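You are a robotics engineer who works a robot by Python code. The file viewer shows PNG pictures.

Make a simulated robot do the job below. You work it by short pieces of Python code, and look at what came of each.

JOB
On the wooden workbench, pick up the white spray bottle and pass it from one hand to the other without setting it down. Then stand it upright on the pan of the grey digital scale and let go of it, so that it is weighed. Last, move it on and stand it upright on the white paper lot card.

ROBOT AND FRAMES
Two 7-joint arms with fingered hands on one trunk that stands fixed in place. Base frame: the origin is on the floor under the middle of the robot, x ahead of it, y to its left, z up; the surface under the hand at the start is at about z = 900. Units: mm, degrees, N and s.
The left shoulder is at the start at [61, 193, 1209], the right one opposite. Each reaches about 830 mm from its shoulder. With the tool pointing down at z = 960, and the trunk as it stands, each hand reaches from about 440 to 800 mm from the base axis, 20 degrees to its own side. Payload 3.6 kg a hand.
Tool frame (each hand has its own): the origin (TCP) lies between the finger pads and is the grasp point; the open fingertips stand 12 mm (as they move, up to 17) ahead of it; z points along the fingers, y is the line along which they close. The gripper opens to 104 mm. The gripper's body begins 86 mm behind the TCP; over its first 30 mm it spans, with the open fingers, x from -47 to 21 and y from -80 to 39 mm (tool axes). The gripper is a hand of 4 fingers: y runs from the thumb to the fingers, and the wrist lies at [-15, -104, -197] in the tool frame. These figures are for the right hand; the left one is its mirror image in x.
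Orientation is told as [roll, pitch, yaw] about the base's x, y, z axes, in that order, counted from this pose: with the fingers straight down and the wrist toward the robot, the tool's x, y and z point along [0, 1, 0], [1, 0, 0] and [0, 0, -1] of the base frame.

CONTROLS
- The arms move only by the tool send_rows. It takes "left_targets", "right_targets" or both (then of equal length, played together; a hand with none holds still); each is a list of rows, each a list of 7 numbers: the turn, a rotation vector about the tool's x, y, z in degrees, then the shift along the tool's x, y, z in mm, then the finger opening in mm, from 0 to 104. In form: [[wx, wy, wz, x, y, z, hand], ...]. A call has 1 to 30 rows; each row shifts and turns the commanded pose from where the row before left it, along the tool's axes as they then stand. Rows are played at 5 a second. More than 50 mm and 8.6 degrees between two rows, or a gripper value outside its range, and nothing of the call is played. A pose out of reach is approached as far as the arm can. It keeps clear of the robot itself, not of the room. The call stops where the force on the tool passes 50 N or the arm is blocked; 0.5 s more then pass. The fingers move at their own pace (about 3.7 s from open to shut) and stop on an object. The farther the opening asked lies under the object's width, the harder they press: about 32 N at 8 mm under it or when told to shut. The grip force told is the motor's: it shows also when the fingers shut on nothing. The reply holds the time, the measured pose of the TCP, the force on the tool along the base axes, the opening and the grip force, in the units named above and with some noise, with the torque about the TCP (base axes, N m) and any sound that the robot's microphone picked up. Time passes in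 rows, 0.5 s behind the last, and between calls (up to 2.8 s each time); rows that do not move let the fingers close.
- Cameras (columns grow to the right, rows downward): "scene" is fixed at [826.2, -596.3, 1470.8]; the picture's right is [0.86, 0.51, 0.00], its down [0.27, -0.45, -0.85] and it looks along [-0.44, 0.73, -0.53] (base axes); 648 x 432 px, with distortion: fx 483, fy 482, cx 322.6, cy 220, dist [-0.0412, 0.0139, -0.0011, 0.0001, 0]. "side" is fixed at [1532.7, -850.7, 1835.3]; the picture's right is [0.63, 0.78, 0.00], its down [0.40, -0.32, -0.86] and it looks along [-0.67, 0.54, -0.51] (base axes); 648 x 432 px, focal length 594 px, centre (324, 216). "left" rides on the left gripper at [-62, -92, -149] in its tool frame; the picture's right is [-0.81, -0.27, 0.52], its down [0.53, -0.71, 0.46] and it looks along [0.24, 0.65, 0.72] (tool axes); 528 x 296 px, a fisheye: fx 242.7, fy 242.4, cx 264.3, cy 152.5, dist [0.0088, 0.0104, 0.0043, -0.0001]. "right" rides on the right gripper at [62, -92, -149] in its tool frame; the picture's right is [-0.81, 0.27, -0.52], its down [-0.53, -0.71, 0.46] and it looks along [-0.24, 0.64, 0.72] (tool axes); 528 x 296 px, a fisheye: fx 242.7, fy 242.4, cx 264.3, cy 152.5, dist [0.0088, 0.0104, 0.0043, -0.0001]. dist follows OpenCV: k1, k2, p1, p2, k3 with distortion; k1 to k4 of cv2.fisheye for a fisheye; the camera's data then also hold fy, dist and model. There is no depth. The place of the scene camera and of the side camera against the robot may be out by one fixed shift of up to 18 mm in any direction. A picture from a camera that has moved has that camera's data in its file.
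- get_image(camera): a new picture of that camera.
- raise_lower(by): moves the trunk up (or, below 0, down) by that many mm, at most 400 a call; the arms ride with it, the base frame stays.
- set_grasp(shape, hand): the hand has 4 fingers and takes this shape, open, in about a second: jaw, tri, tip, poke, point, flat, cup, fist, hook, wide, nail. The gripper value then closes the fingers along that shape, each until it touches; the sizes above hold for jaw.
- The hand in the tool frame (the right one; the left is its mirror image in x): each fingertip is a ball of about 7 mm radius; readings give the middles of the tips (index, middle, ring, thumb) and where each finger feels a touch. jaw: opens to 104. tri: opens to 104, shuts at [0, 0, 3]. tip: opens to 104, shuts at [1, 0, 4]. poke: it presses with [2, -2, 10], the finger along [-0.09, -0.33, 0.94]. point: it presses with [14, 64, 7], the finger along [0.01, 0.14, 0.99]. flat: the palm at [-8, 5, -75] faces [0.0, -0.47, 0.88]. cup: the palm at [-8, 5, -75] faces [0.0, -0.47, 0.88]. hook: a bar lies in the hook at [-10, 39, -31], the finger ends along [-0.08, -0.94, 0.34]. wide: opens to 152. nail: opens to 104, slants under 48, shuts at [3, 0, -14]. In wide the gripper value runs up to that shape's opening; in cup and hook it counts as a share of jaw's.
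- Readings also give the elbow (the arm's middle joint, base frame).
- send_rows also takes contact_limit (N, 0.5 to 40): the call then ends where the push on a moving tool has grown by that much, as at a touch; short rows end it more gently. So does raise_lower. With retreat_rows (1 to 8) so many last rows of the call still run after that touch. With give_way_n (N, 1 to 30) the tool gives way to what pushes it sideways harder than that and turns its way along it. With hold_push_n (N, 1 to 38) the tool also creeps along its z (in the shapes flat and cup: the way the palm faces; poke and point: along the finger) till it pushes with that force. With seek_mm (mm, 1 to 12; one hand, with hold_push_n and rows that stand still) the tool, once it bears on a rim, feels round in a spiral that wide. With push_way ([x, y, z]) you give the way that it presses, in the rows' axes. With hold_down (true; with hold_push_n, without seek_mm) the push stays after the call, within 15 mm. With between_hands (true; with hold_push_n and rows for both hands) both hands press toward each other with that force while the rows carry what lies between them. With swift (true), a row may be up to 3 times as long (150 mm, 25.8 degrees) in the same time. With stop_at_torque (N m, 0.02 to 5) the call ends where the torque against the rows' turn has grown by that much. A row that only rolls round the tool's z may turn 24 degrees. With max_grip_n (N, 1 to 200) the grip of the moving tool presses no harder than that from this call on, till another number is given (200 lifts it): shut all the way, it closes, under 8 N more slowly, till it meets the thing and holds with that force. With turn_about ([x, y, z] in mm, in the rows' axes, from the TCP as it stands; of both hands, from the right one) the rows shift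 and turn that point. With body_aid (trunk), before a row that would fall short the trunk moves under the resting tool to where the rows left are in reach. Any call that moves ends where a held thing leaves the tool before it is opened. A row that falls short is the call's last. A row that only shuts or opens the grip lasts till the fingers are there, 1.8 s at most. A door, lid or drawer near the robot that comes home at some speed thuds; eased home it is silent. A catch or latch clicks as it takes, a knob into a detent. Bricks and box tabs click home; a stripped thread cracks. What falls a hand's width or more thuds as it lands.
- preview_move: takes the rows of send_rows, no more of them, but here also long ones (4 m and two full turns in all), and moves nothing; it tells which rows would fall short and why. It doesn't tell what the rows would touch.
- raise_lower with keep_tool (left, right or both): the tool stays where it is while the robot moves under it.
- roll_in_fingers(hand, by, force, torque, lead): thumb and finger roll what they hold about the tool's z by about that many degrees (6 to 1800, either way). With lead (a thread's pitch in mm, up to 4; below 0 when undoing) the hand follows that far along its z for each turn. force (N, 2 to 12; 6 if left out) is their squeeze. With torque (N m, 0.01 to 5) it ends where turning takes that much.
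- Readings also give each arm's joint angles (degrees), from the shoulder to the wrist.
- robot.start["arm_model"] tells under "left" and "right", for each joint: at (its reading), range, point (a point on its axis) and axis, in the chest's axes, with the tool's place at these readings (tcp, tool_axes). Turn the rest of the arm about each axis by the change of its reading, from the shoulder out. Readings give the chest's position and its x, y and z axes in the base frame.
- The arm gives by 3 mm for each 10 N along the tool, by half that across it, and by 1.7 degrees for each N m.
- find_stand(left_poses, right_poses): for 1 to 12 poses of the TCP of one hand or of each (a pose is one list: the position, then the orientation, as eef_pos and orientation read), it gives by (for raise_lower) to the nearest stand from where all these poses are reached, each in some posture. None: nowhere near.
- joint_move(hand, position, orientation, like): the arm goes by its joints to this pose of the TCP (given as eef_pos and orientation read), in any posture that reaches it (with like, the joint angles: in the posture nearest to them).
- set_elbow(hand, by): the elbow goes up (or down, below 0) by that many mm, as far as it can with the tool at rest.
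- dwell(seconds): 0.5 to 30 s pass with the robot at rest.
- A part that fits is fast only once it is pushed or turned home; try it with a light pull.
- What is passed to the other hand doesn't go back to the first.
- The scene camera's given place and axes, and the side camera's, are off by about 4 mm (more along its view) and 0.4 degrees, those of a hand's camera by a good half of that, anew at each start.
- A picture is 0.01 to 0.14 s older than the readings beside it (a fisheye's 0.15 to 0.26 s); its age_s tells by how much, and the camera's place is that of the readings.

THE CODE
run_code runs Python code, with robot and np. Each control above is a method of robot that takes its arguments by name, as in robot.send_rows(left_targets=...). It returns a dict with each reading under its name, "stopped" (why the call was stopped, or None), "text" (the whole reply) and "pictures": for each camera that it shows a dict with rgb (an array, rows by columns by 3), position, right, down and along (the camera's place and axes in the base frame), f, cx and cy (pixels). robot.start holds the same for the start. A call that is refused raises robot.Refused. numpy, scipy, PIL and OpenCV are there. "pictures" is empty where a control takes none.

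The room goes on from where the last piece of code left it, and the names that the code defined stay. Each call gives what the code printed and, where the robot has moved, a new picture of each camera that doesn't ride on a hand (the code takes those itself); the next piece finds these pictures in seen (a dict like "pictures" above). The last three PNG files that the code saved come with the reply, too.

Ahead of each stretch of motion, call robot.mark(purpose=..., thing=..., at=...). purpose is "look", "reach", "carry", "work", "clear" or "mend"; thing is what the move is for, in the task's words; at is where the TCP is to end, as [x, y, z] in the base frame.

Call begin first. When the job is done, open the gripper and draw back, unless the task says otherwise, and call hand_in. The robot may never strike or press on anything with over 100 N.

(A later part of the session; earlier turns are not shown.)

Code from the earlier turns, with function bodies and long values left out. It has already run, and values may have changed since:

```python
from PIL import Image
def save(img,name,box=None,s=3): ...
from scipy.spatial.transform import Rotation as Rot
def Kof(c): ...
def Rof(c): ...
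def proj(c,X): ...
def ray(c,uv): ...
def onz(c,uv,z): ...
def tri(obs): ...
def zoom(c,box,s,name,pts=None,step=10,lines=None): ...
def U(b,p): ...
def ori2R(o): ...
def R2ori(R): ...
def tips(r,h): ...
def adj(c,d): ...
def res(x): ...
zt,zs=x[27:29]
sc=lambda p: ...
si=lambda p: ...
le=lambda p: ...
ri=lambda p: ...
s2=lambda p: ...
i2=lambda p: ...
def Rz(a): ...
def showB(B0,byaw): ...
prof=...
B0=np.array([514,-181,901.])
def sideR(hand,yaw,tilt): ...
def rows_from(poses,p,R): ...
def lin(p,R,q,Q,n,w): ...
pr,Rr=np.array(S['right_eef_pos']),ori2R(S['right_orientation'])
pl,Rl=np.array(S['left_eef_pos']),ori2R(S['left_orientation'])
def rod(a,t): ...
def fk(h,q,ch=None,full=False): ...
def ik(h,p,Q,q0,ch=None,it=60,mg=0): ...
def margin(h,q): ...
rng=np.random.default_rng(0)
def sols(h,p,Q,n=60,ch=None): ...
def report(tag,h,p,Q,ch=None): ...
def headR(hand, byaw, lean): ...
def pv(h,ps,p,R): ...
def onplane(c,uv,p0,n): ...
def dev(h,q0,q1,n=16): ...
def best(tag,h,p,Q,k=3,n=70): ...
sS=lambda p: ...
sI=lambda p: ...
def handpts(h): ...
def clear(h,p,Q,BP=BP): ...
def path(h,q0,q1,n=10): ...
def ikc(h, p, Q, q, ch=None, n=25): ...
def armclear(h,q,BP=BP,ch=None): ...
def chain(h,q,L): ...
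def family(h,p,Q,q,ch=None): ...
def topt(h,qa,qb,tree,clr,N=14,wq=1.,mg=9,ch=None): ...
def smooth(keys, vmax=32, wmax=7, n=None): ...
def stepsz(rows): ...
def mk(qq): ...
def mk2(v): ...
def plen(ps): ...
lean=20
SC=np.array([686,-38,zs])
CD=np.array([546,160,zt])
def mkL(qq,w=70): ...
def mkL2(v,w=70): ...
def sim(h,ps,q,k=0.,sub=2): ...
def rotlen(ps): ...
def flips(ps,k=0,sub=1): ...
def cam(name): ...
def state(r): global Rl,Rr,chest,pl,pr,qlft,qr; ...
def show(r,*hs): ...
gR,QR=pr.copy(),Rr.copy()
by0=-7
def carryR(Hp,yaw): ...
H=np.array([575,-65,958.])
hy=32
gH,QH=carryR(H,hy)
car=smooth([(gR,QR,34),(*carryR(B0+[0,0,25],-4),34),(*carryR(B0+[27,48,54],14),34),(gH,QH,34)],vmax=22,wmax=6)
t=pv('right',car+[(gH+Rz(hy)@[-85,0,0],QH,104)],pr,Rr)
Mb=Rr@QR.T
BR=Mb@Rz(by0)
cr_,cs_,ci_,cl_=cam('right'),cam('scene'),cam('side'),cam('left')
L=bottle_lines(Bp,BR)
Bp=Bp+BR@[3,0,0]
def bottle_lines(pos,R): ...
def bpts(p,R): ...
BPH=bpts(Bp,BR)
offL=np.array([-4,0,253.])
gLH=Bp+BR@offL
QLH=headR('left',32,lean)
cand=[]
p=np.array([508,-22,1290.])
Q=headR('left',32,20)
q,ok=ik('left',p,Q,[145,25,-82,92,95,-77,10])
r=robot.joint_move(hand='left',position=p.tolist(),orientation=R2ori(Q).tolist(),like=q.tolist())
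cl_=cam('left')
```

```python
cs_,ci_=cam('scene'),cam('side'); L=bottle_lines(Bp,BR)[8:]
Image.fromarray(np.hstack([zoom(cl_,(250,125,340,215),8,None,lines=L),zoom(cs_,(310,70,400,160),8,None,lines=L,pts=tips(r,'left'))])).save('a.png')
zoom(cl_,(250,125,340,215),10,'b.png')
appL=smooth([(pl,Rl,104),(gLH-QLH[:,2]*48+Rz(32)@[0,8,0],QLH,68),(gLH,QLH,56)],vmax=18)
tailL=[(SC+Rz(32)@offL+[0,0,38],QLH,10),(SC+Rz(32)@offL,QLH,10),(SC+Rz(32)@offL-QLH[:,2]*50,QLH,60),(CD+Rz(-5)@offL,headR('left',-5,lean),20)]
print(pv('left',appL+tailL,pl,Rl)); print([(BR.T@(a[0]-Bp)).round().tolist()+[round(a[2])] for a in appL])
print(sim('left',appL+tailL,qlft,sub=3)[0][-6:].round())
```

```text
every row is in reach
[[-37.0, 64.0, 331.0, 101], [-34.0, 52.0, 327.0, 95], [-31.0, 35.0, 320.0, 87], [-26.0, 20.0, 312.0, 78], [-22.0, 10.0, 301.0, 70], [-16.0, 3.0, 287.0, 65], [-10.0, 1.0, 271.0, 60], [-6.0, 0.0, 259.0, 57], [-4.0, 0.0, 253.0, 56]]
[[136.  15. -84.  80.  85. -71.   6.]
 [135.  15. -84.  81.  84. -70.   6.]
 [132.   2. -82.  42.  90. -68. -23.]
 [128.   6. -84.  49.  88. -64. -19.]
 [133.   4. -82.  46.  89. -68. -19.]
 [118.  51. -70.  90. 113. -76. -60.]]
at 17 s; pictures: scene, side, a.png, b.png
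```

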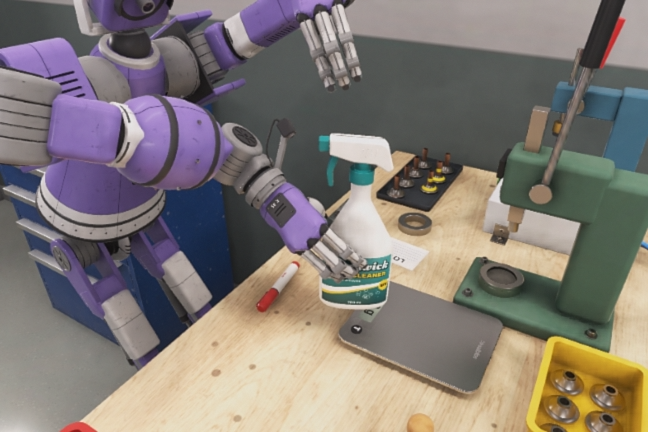

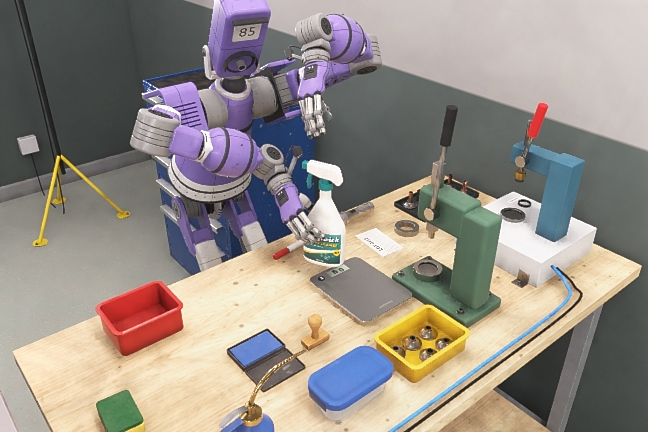

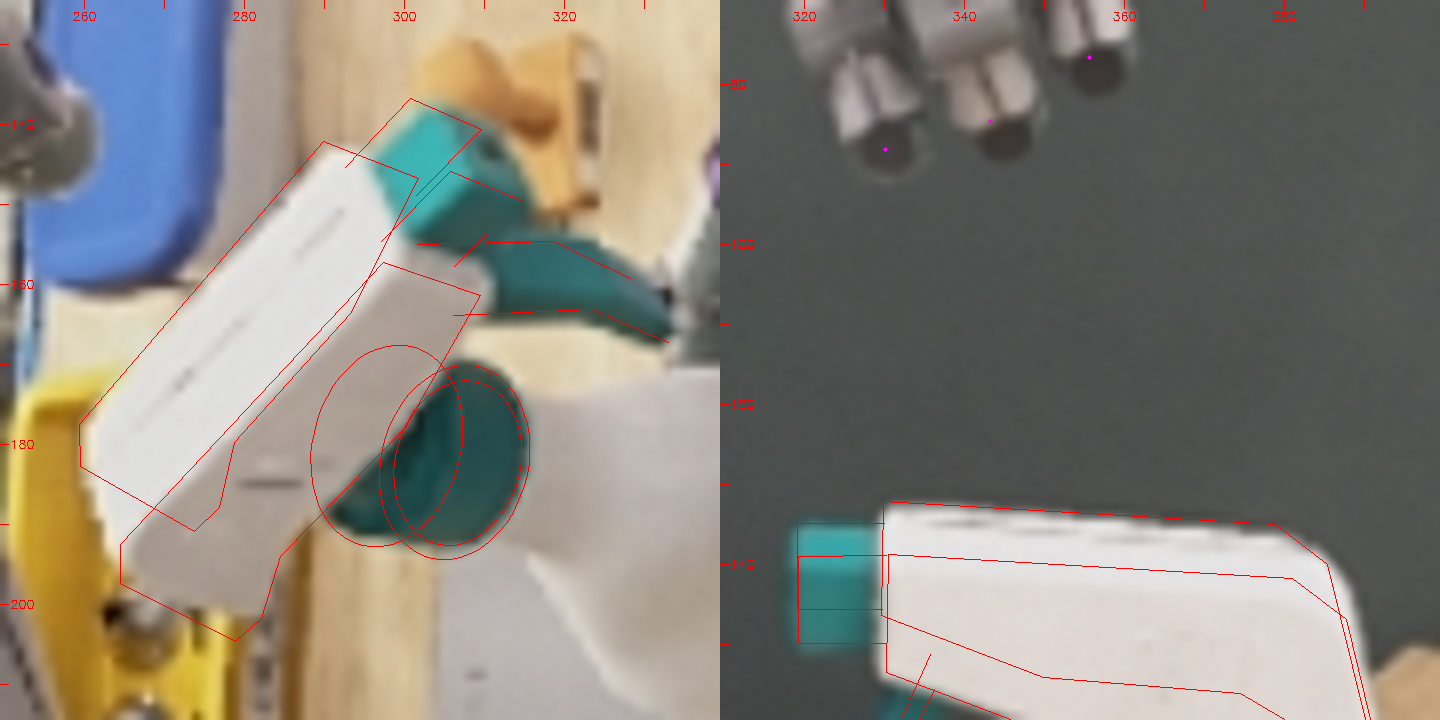

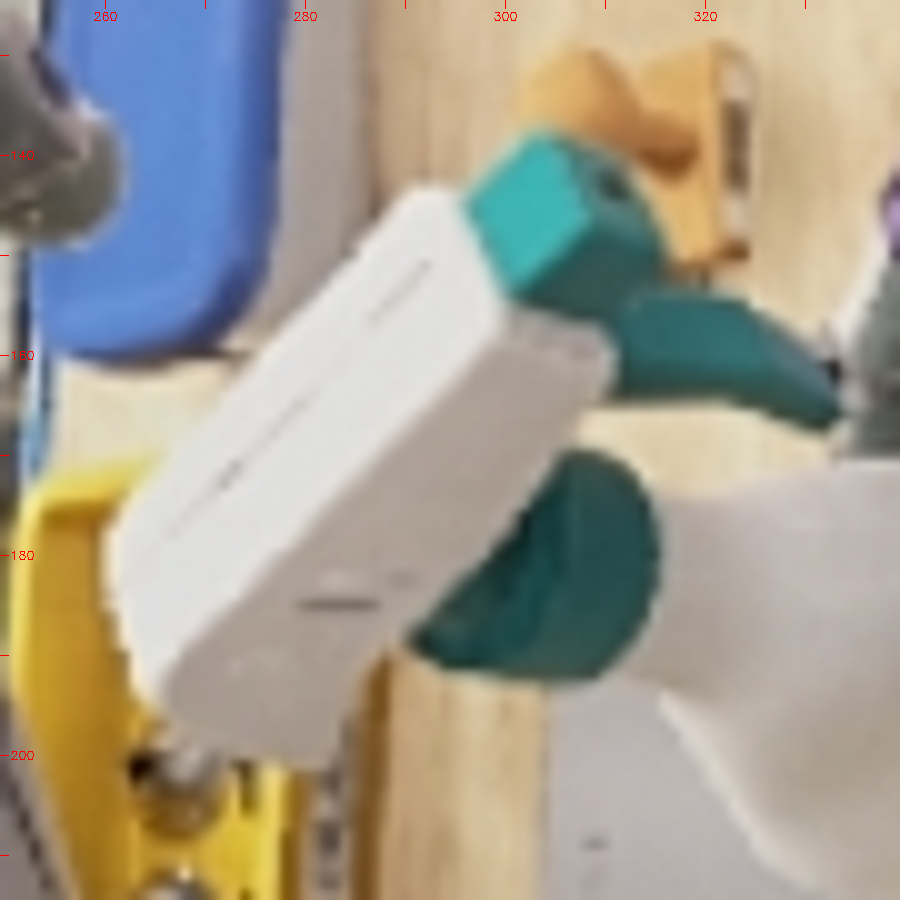

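```python
offL=np.array([-4,0,252.]); gLH=Bp+BR@offL
appL=smooth([(pl,Rl,104),(gLH-QLH[:,2]*48+Rz(32)@[0,8,0],QLH,68),(gLH,QLH,56)],vmax=18)
robot.mark(purpose='reach',thing='white spray bottle',at=gLH.round().tolist())
r=robot.send_rows(left_targets=rows_from(appL,pl,Rl)); state(r); show(r,'left'); print(r['right_wrist_force'])
cl_,cs_,ci_=cam('left'),cam('scene'),cam('side'); L=bottle_lines(Bp,BR)[11:]
zoom(cl_,(150,80,400,280),4,'a.png',lines=L)
Image.fromarray(np.hstack([zoom(cs_,(300,90,410,200),6,None),zoom(ci_,(290,130,356,196),10,None)])).save('b.png')
```

```text
t: 19.2
left_eef_pos: [574.2, -65.8, 1208.3]
left_orientation: [20.2, 0.0, -58.1]
left_wrist_force: [-0.7, 0.3, 0.2]
left_wrist_torque: [-0.01, -0.01, 0.0]
left_width: 54.1
left_grasp_force: 0.2
left_shape: jaw
left_fingertips: [[-6.1, 33.8, 4.4], [10.9, 34.5, 3.9], [26.9, 35.9, -0.1], [-0.2, -34.3, 3.1]]
left_joint angles: [135.3, 14.8, -84.0, 80.5, 84.3, -70.1, 5.5]
left_elbow: [350.1, 243.0, 1322.9]
left joints allow a turn about the tool's z of: [60.0, -120.0]
[-0.2, 0.0, -8.7]
at 19 s; pictures: scene, side, a.png, b.png
```

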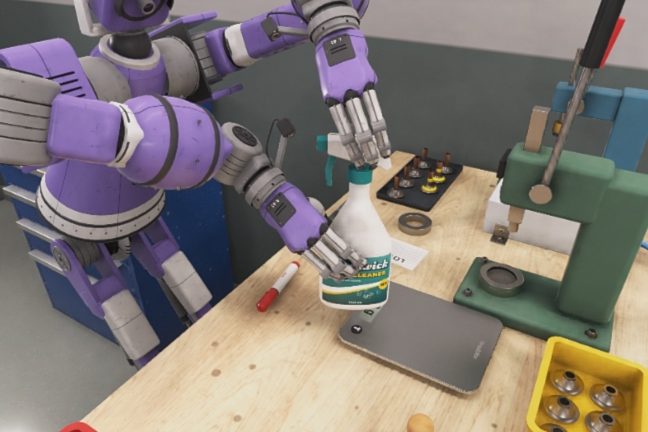

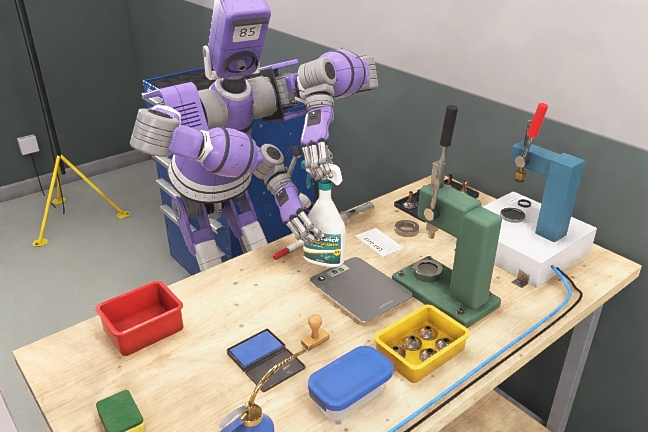

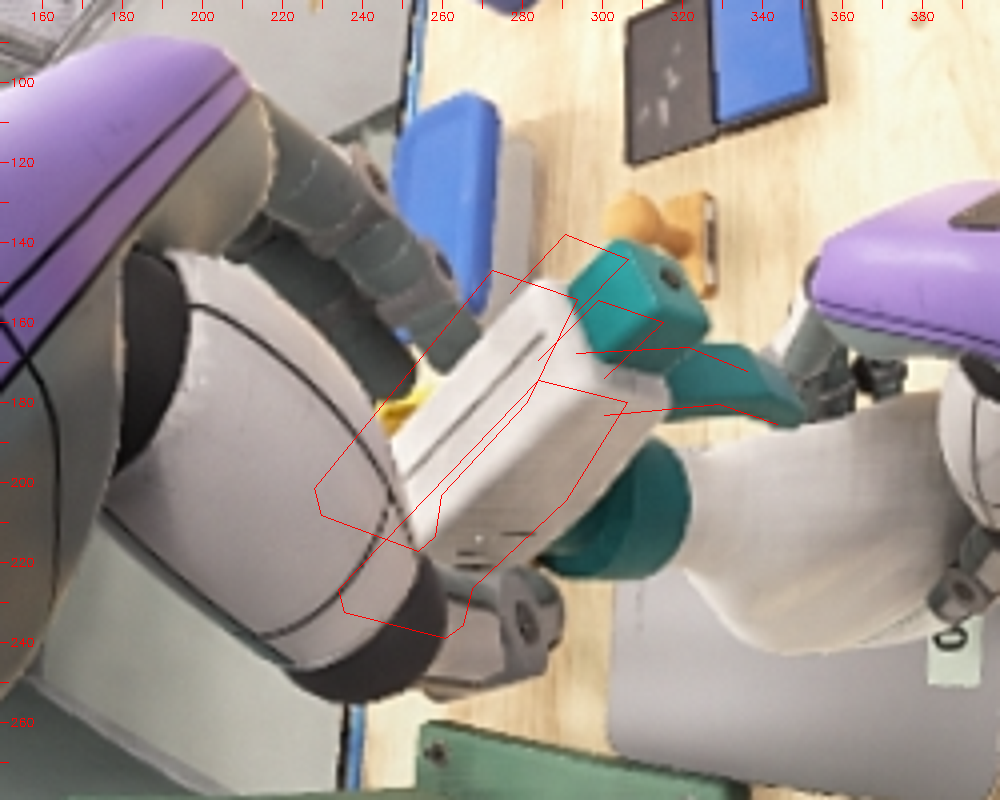

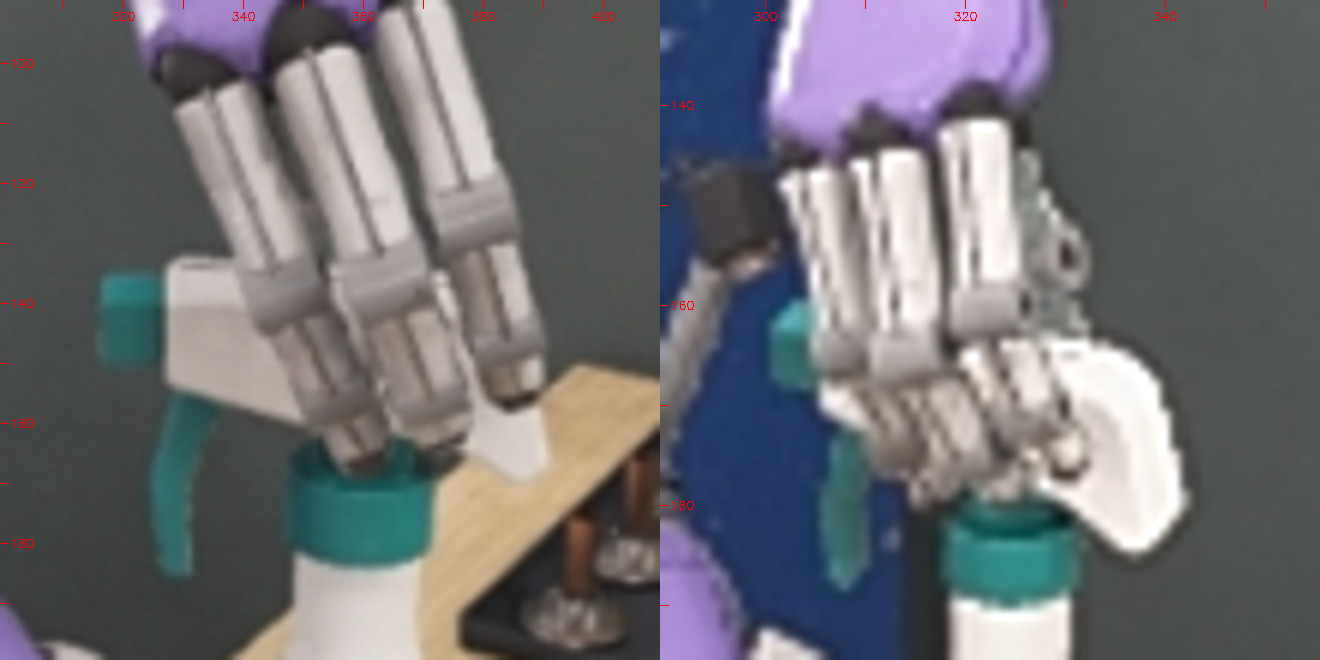

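```python
print(pr,r['right_orientation'])
cl_raw=robot.get_image(camera='left')['pictures']['left']
for cc in (cl_,cl_raw):
  X=[]
  for a,b in [((618,240),(101,305)),((660,292),(103,275)),((612,342),(163,273)),((568,290),(163,307))]:
    x,e=tri([(cc,U((150,80,4),a)),(cs_,U((300,90,6),b))]); X.append(x)
  print([ (Rz(32).T@(x-pl)).round(1).tolist() for x in X],Rz(32).T@(np.mean(X,0)-pl))
zoom(cl_raw,(150,80,400,280),4,'a.png',lines=L,pts=tips(r,'left'));
```

```text
[ 567.6  -68.3 1047.7] [46.7, -0.1, -45.9]
[[-56.4, -1.0, 12.6], [-57.1, 12.2, 13.5], [-45.0, 12.2, 13.2], [-43.6, -1.9, 12.0]] [-50.52   5.39  12.83]
[[-55.9, -3.2, 13.7], [-56.6, 10.4, 14.5], [-44.4, 10.3, 14.3], [-43.1, -4.0, 13.3]] [-49.98   3.37  13.95]
at 19 s; pictures: a.png
```

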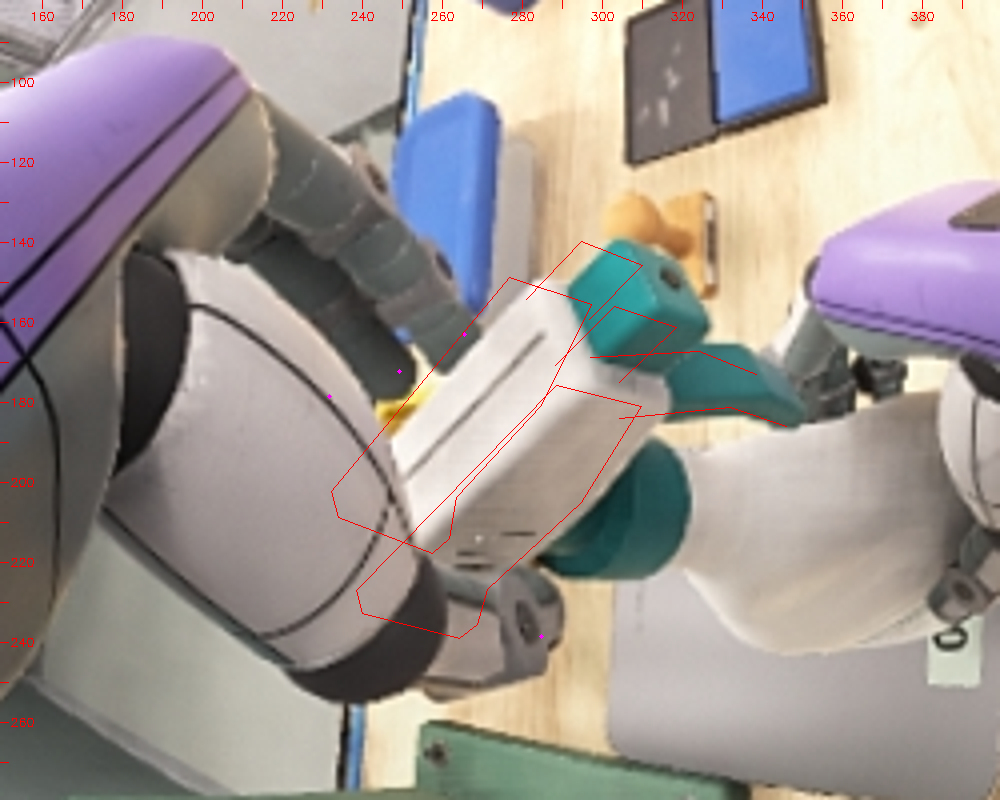

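```python
d=Rz(32)@[-3,3,-1]; gLH=pl+d
robot.mark(purpose='reach',thing='white spray bottle',at=gLH.round().tolist())
r=robot.send_rows(left_targets=rows_from([(gLH,Rl,0),(gLH,Rl,0),(gLH,Rl,0)],pl,Rl)); state(r); show(r,'left','right')
cl_,cs_,ci_=cam('left'),cam('scene'),cam('side')
zoom(cl_,(150,80,400,280),4,'a.png')
Image.fromarray(np.hstack([zoom(cs_,(300,90,410,200),6,None),zoom(ci_,(290,130,356,196),10,None)])).save('b.png')
```

```text
t: 20.3
left_eef_pos: [569.3, -63.5, 1207.0]
left_orientation: [20.2, 0.0, -58.1]
left_wrist_force: [0.0, -0.6, 0.4]
left_mean force: [0.03, 0.09, -0.28]
left_wrist_torque: [0.06, 0.04, 0.01]
left_width: 33.4
left_grasp_force: 0.2
left_shape: jaw
left_fingertips: [[-5.2, 20.1, 4.3], [11.0, 23.0, 3.6], [27.0, 20.9, -0.2], [0.0, -25.0, 2.5]]
left_joint angles: [135.3, 15.4, -84.0, 82.1, 84.0, -70.3, 6.6]
left_elbow: [348.0, 246.2, 1324.4]
right_eef_pos: [567.6, -68.5, 1047.6]
right_orientation: [46.7, -0.1, -45.9]
right_wrist_force: [0.5, 0.1, -7.5]
right_mean force: [-0.13, -0.04, -8.01]
right_wrist_torque: [-0.03, 0.05, -0.01]
right_width: 43.9
right_grasp_force: 31.8
right_shape: jaw
right_fingertips: [[5.7, 33.6, 3.8], [-10.7, 31.8, 4.1], [-27.9, 28.9, -0.5], [-1.2, -32.0, 2.3]]
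right_touch: [[5.7, 30.3, 5.6], [-11.2, 27.3, 5.0], [-25.4, 24.6, 2.9], [-2.4, -28.2, 2.3]]
right_joint angles: [-43.5, 144.6, 57.1, 122.9, -146.5, 70.8, -10.7]
right_elbow: [315.4, -351.7, 1294.0]
left joints allow a turn about the tool's z of: [60.0, -120.0]
at 21 s; pictures: scene, side, a.png, b.png
```

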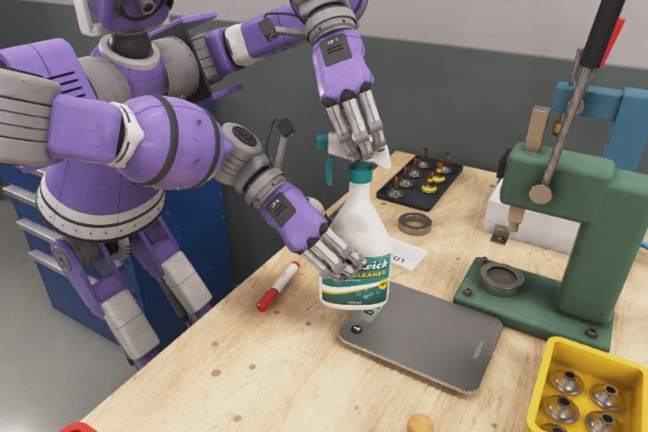

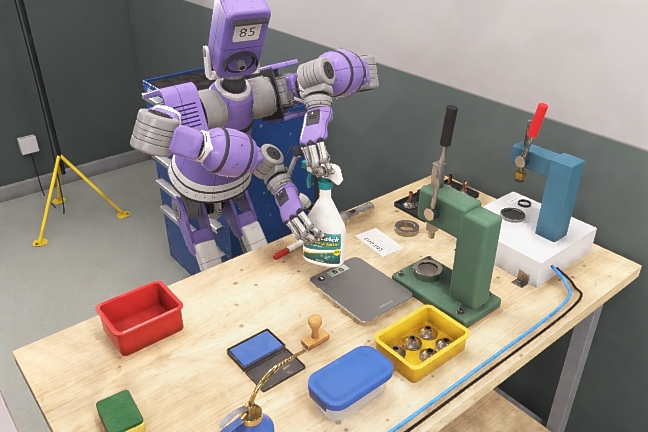

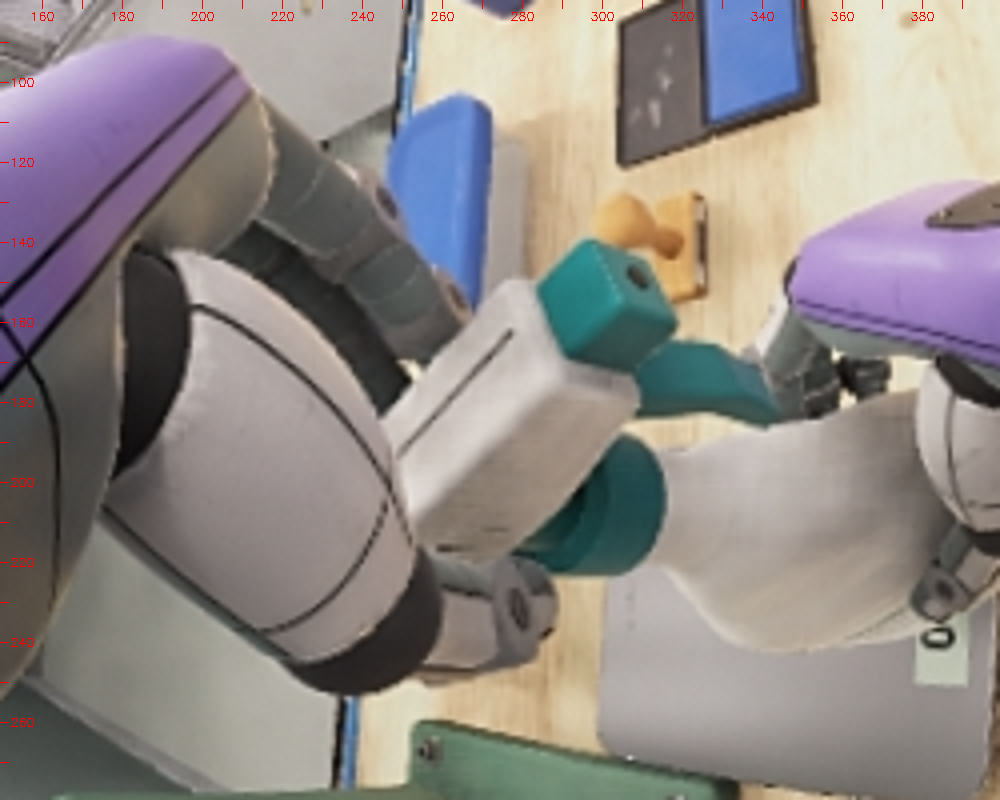

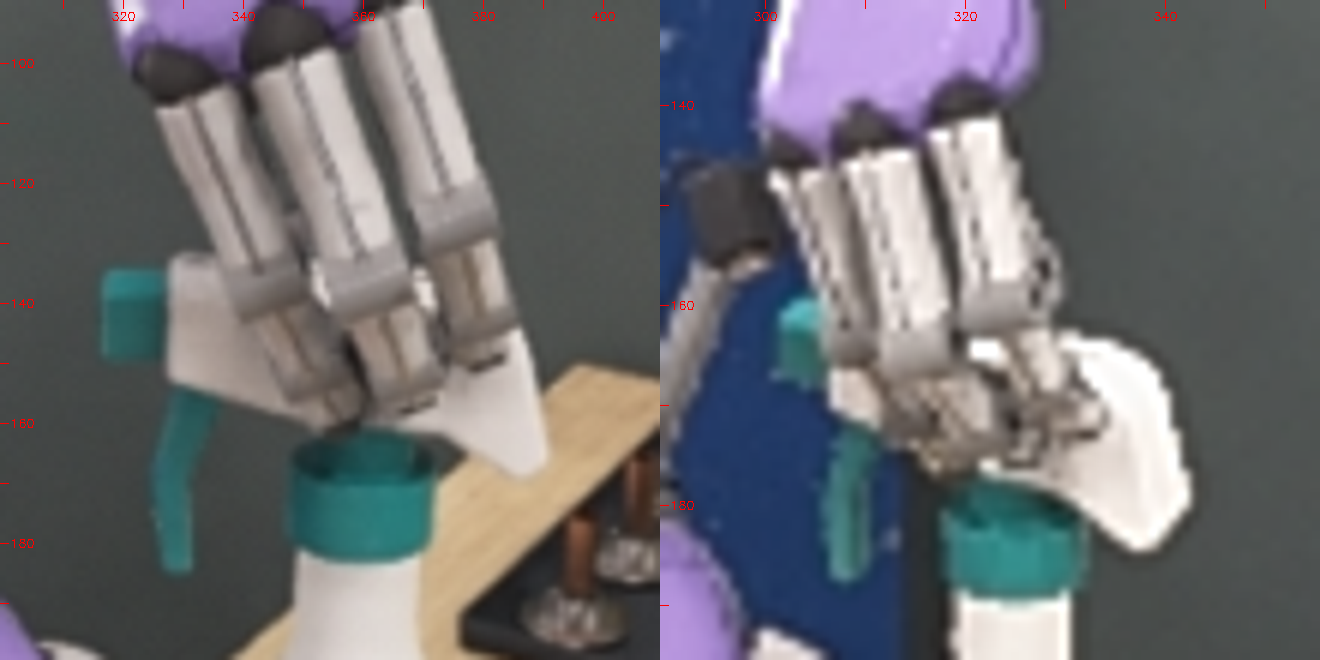

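```python
r=robot.dwell(seconds=0.5); state(r); show(r,'left','right')
```

```text
t: 21.1
left_eef_pos: [569.4, -63.7, 1207.0]
left_orientation: [20.2, 0.1, -58.2]
left_wrist_force: [-0.6, -1.2, 0.1]
left_mean force: [0.46, -0.75, -0.14]
left_wrist_torque: [-0.02, -0.03, -0.04]
left_width: 20.9
left_grasp_force: 31.5
left_shape: jaw
left_fingertips: [[-6.1, 15.2, 4.0], [9.9, 15.4, 4.4], [27.6, 17.0, -1.0], [-0.3, -18.8, 3.2]]
left_touch: [[-6.8, 11.8, 4.1], [10.1, 10.9, 4.2], [27.6, 10.8, 0.3], [-0.5, -13.4, 2.3]]
left_joint angles: [135.3, 15.4, -84.0, 82.1, 84.0, -70.3, 6.5]
left_elbow: [350.2, 248.4, 1320.8]
right_eef_pos: [567.5, -68.2, 1047.6]
right_orientation: [46.7, -0.3, -45.7]
right_wrist_force: [-0.3, 0.5, -7.7]
right_mean force: [-0.65, 0.25, -7.97]
right_wrist_torque: [-0.07, 0.03, 0.08]
right_width: 43.9
right_grasp_force: 32.0
right_shape: jaw
right_fingertips: [[5.7, 33.6, 3.8], [-10.7, 31.8, 4.1], [-27.9, 28.9, -0.5], [-1.2, -32.0, 2.3]]
right_touch: [[6.5, 30.4, 4.4], [-11.0, 28.2, 5.4], [-27.0, 23.4, 1.9], [-1.2, -27.6, 2.0]]
right_joint angles: [-43.5, 144.7, 57.1, 123.0, -146.7, 71.0, -10.7]
right_elbow: [318.7, -352.3, 1294.6]
at 21 s; pictures: scene, side
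```

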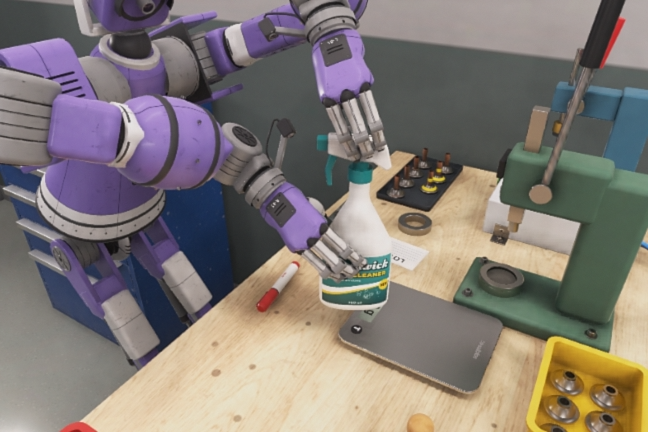

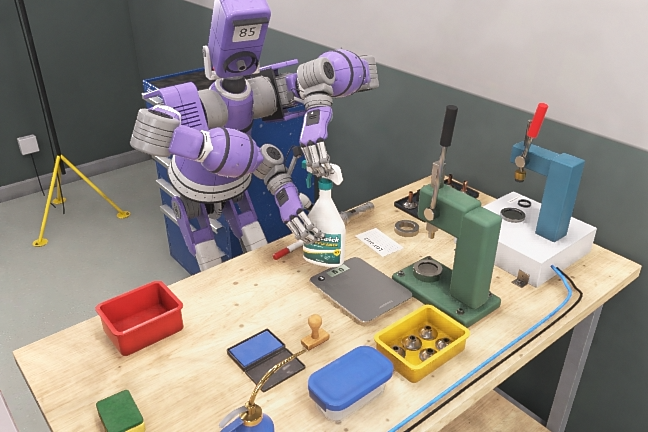

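```python
bk=pr+Rz(35)@[-86,0,-5]
ps=[(pr,Rr,78)]+smooth([(pr,Rr,104),(bk,Rr,104)],vmax=18)
t=pv('right',ps,pr,Rr); print(t,[clear('right',p,Q,BPH)[0] for p,Q,_ in ps],sim('right',ps,qr)[0][-1].round())
assert t.startswith('every')
robot.mark(purpose='clear',thing='white spray bottle',at=bk.round().tolist())
r=robot.send_rows(right_targets=rows_from(ps,pr,Rr)); state(r); show(r,'left','right')
offL=np.array([-2,0,252.5]); Bp=pl-Rz(32)@offL; BR=Rz(32); L=bottle_lines(Bp,BR)
cr_,cs_,ci_=cam('right'),cam('scene'),cam('side')
zoom(cr_,(0,0,528,296),2.5,'a.png',lines=L)
Image.fromarray(np.hstack([zoom(cs_,(290,100,420,325),5,None,lines=L),zoom(ci_,(270,150,360,275),9,None,lines=L)])).save('b.png')
```

```text
every row is in reach [19, 19, 20, 23, 27, 35, 41, 45] [ -41.  132.   52.  140. -153.   77.   -9.]
t: 24.2
left_eef_pos: [571.1, -63.4, 1205.9]
left_orientation: [20.2, 0.0, -58.0]
left_wrist_force: [0.0, -0.1, -2.8]
left_wrist_torque: [0.03, -0.01, 0.0]
left_width: 15.3
left_grasp_force: 32.0
left_shape: jaw
left_fingertips: [[-5.2, 16.5, 4.1], [9.9, 14.8, 4.2], [27.8, 15.0, -0.2], [-1.2, -16.9, 1.8]]
left_touch: [[-5.7, 11.9, 4.0], [10.6, 11.1, 4.3], [26.4, 9.6, 0.1], [-1.2, -12.8, 1.7]]
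left_joint angles: [135.2, 15.4, -84.0, 82.2, 83.9, -70.2, 6.6]
left_elbow: [351.4, 250.8, 1321.2]
right_eef_pos: [498.6, -118.5, 1041.4]
right_orientation: [46.8, -0.1, -45.9]
right_wrist_force: [-0.1, 0.2, -0.4]
right_wrist_torque: [0.01, -0.01, 0.02]
right_width: 97.9
right_grasp_force: 0.1
right_shape: jaw
right_fingertips: [[6.7, 57.4, 2.6], [-11.3, 58.9, 3.6], [-26.7, 58.9, 0.5], [-0.7, -59.4, 0.8]]
right_joint angles: [-40.6, 131.8, 52.3, 140.1, -153.3, 76.4, -9.1]
right_elbow: [270.0, -408.6, 1287.5]
right joints allow a turn about the tool's z of: [240.0, -10.0]
at 25 s; pictures: scene, side, a.png, b.png
```

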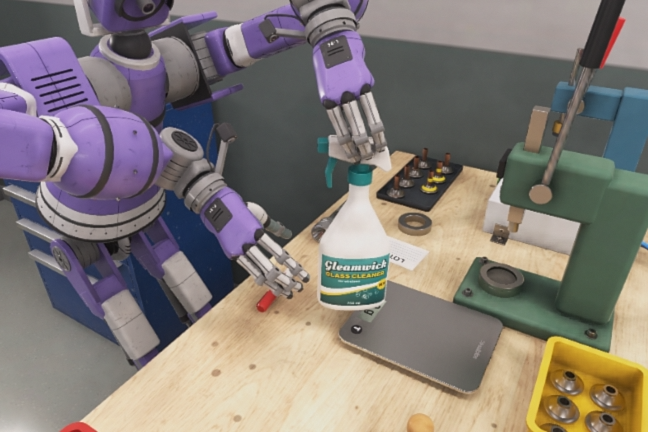

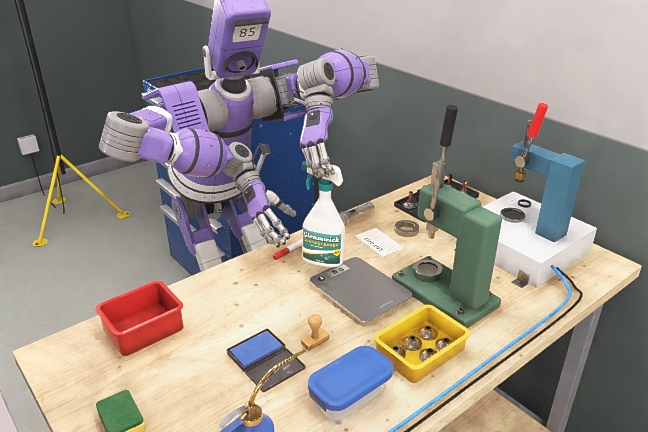

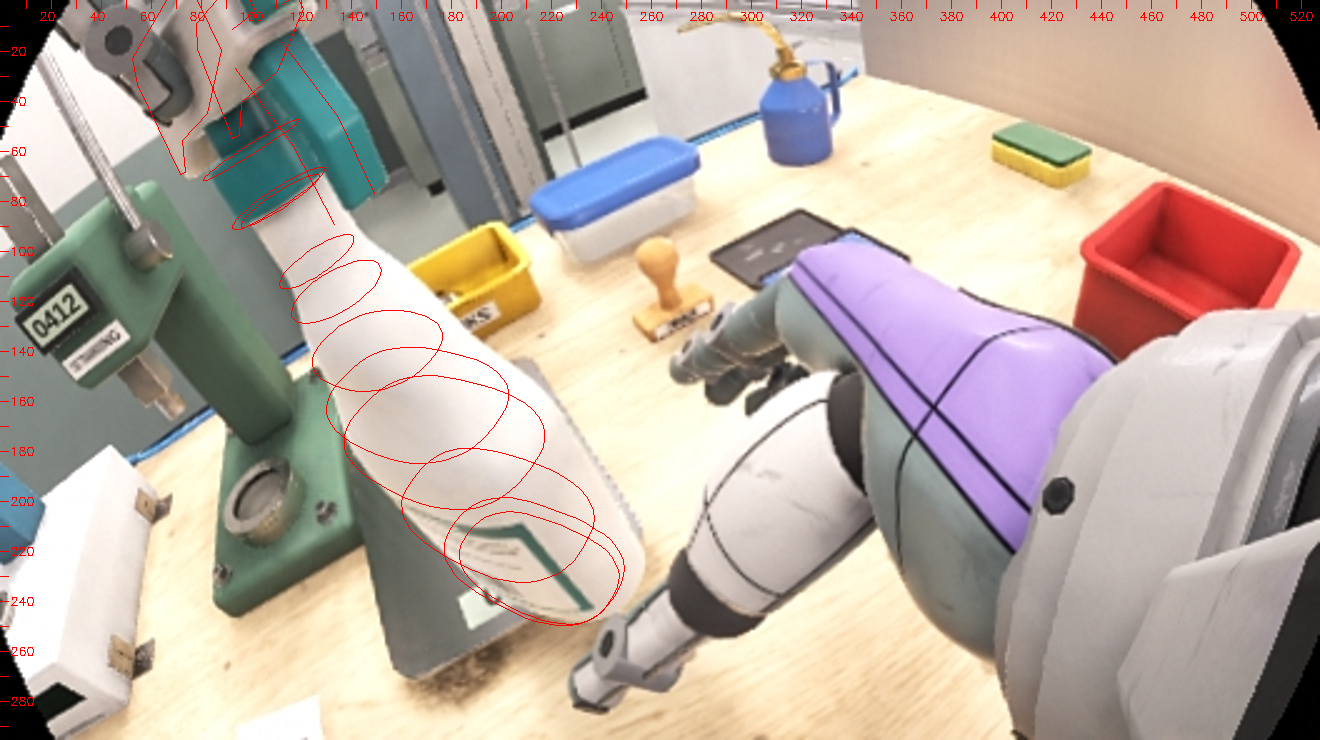

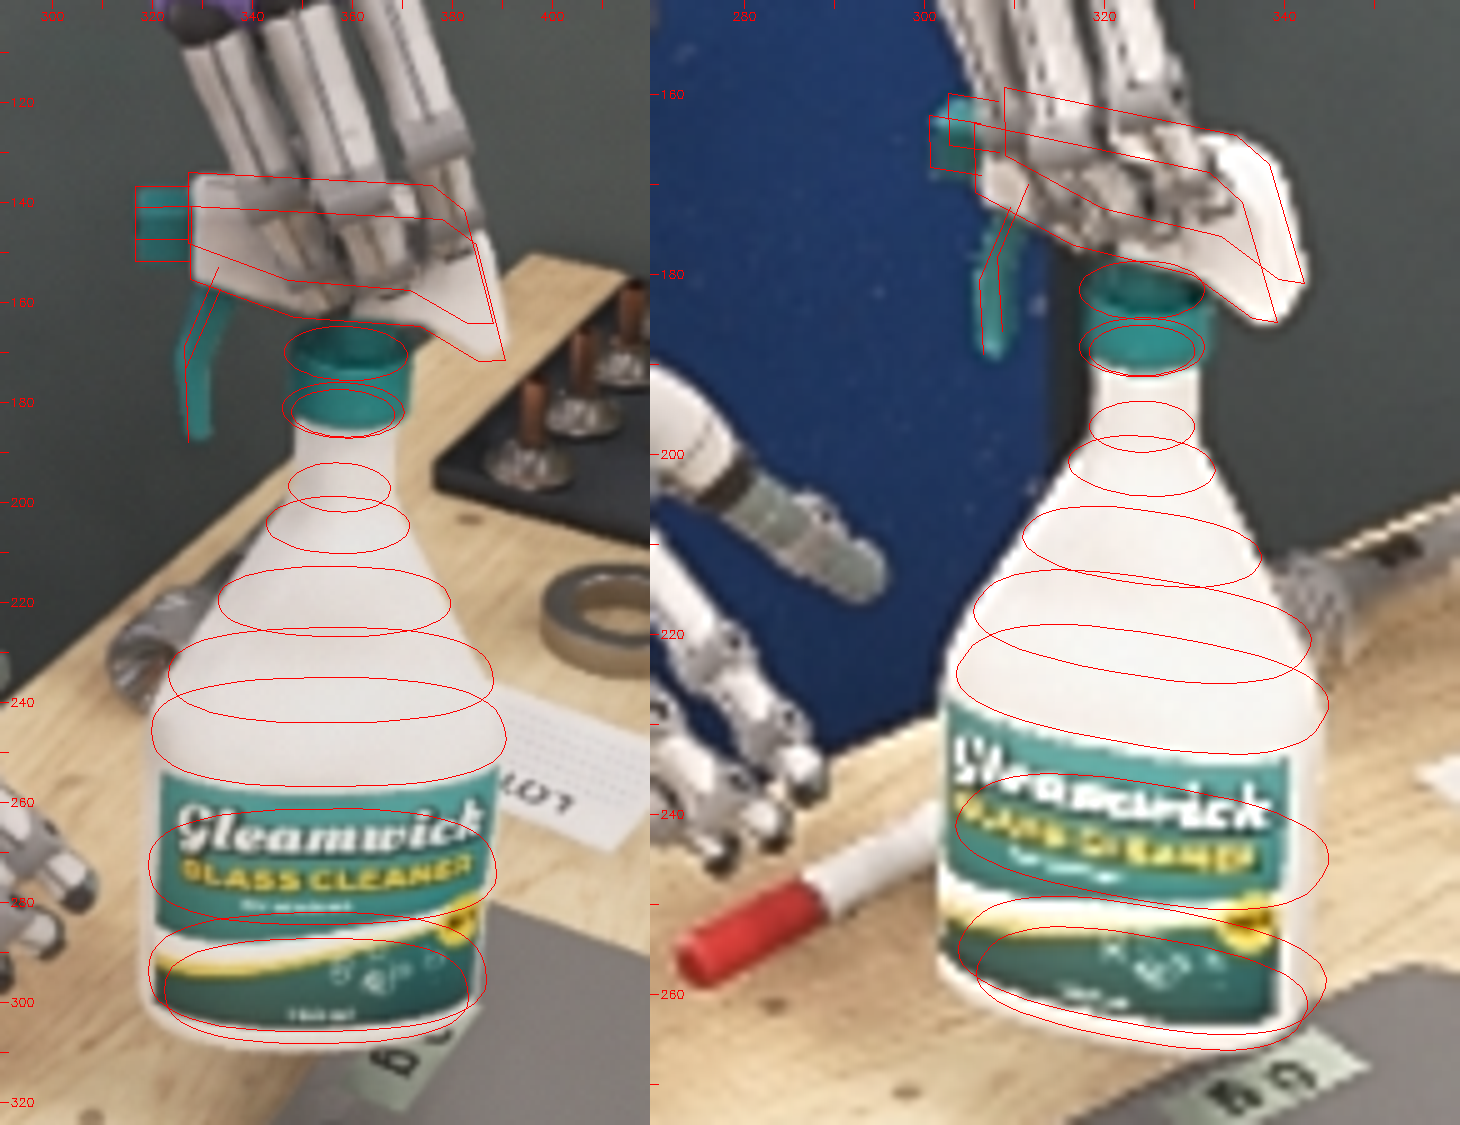

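```python
gS=np.array([686,-38,zs+252.5])
ps=smooth([(pl,Rl,0),(pl*.35+gS*.65+[0,0,16],Rl,0),(gS+[0,0,9],Rl,0)],vmax=16)
t=pv('left',ps,pl,Rl); print(t,[np.round(a[0]).tolist() for a in ps]); assert t.startswith('every')
robot.mark(purpose='carry',thing='white spray bottle to the pan of the grey digital scale',at=gS.round().tolist())
r=robot.send_rows(left_targets=rows_from(ps,pl,Rl)); state(r); show(r,'left')
Bp=pl-Rz(32)@offL; L=bottle_lines(Bp,BR)
cr_,cs_,ci_=cam('right'),cam('scene'),cam('side')
zoom(cr_,(0,0,528,296),2.5,'a.png',lines=L)
Image.fromarray(np.hstack([zoom(cs_,(340,140,510,370),5,None,lines=L),zoom(ci_,(310,170,410,314),8,None,lines=L)[:1150]])).save('b.png')
```

```text
every row is in reach [[576.0, -62.0, 1206.0], [586.0, -60.0, 1206.0], [601.0, -57.0, 1206.0], [616.0, -53.0, 1205.0], [631.0, -50.0, 1203.0], [645.0, -47.0, 1200.0], [659.0, -44.0, 1195.0], [673.0, -41.0, 1188.0], [682.0, -39.0, 1183.0], [686.0, -38.0, 1181.0]]
t: 29.8
left_eef_pos: [685.1, -37.4, 1180.7]
left_orientation: [20.1, 0.0, -58.0]
left_wrist_force: [-0.5, 0.9, -2.8]
left_wrist_torque: [0.02, 0.02, 0.0]
left_width: 14.8
left_grasp_force: 32.0
left_shape: jaw
left_fingertips: [[-3.5, 15.1, 4.4], [11.6, 15.0, 3.9], [26.7, 15.7, -0.4], [2.5, -17.7, 1.1]]
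left_touch: [[-3.4, 11.0, 3.7], [12.5, 10.9, 3.7], [26.7, 10.9, -0.5], [2.9, -12.6, 1.4]]
left_joint angles: [128.8, 5.1, -82.7, 46.9, 87.7, -65.2, -20.9]
left_elbow: [363.3, 194.4, 1289.2]
left joints allow a turn about the tool's z of: [10.0, -100.0]
at 31 s; pictures: scene, side, a.png, b.png
```

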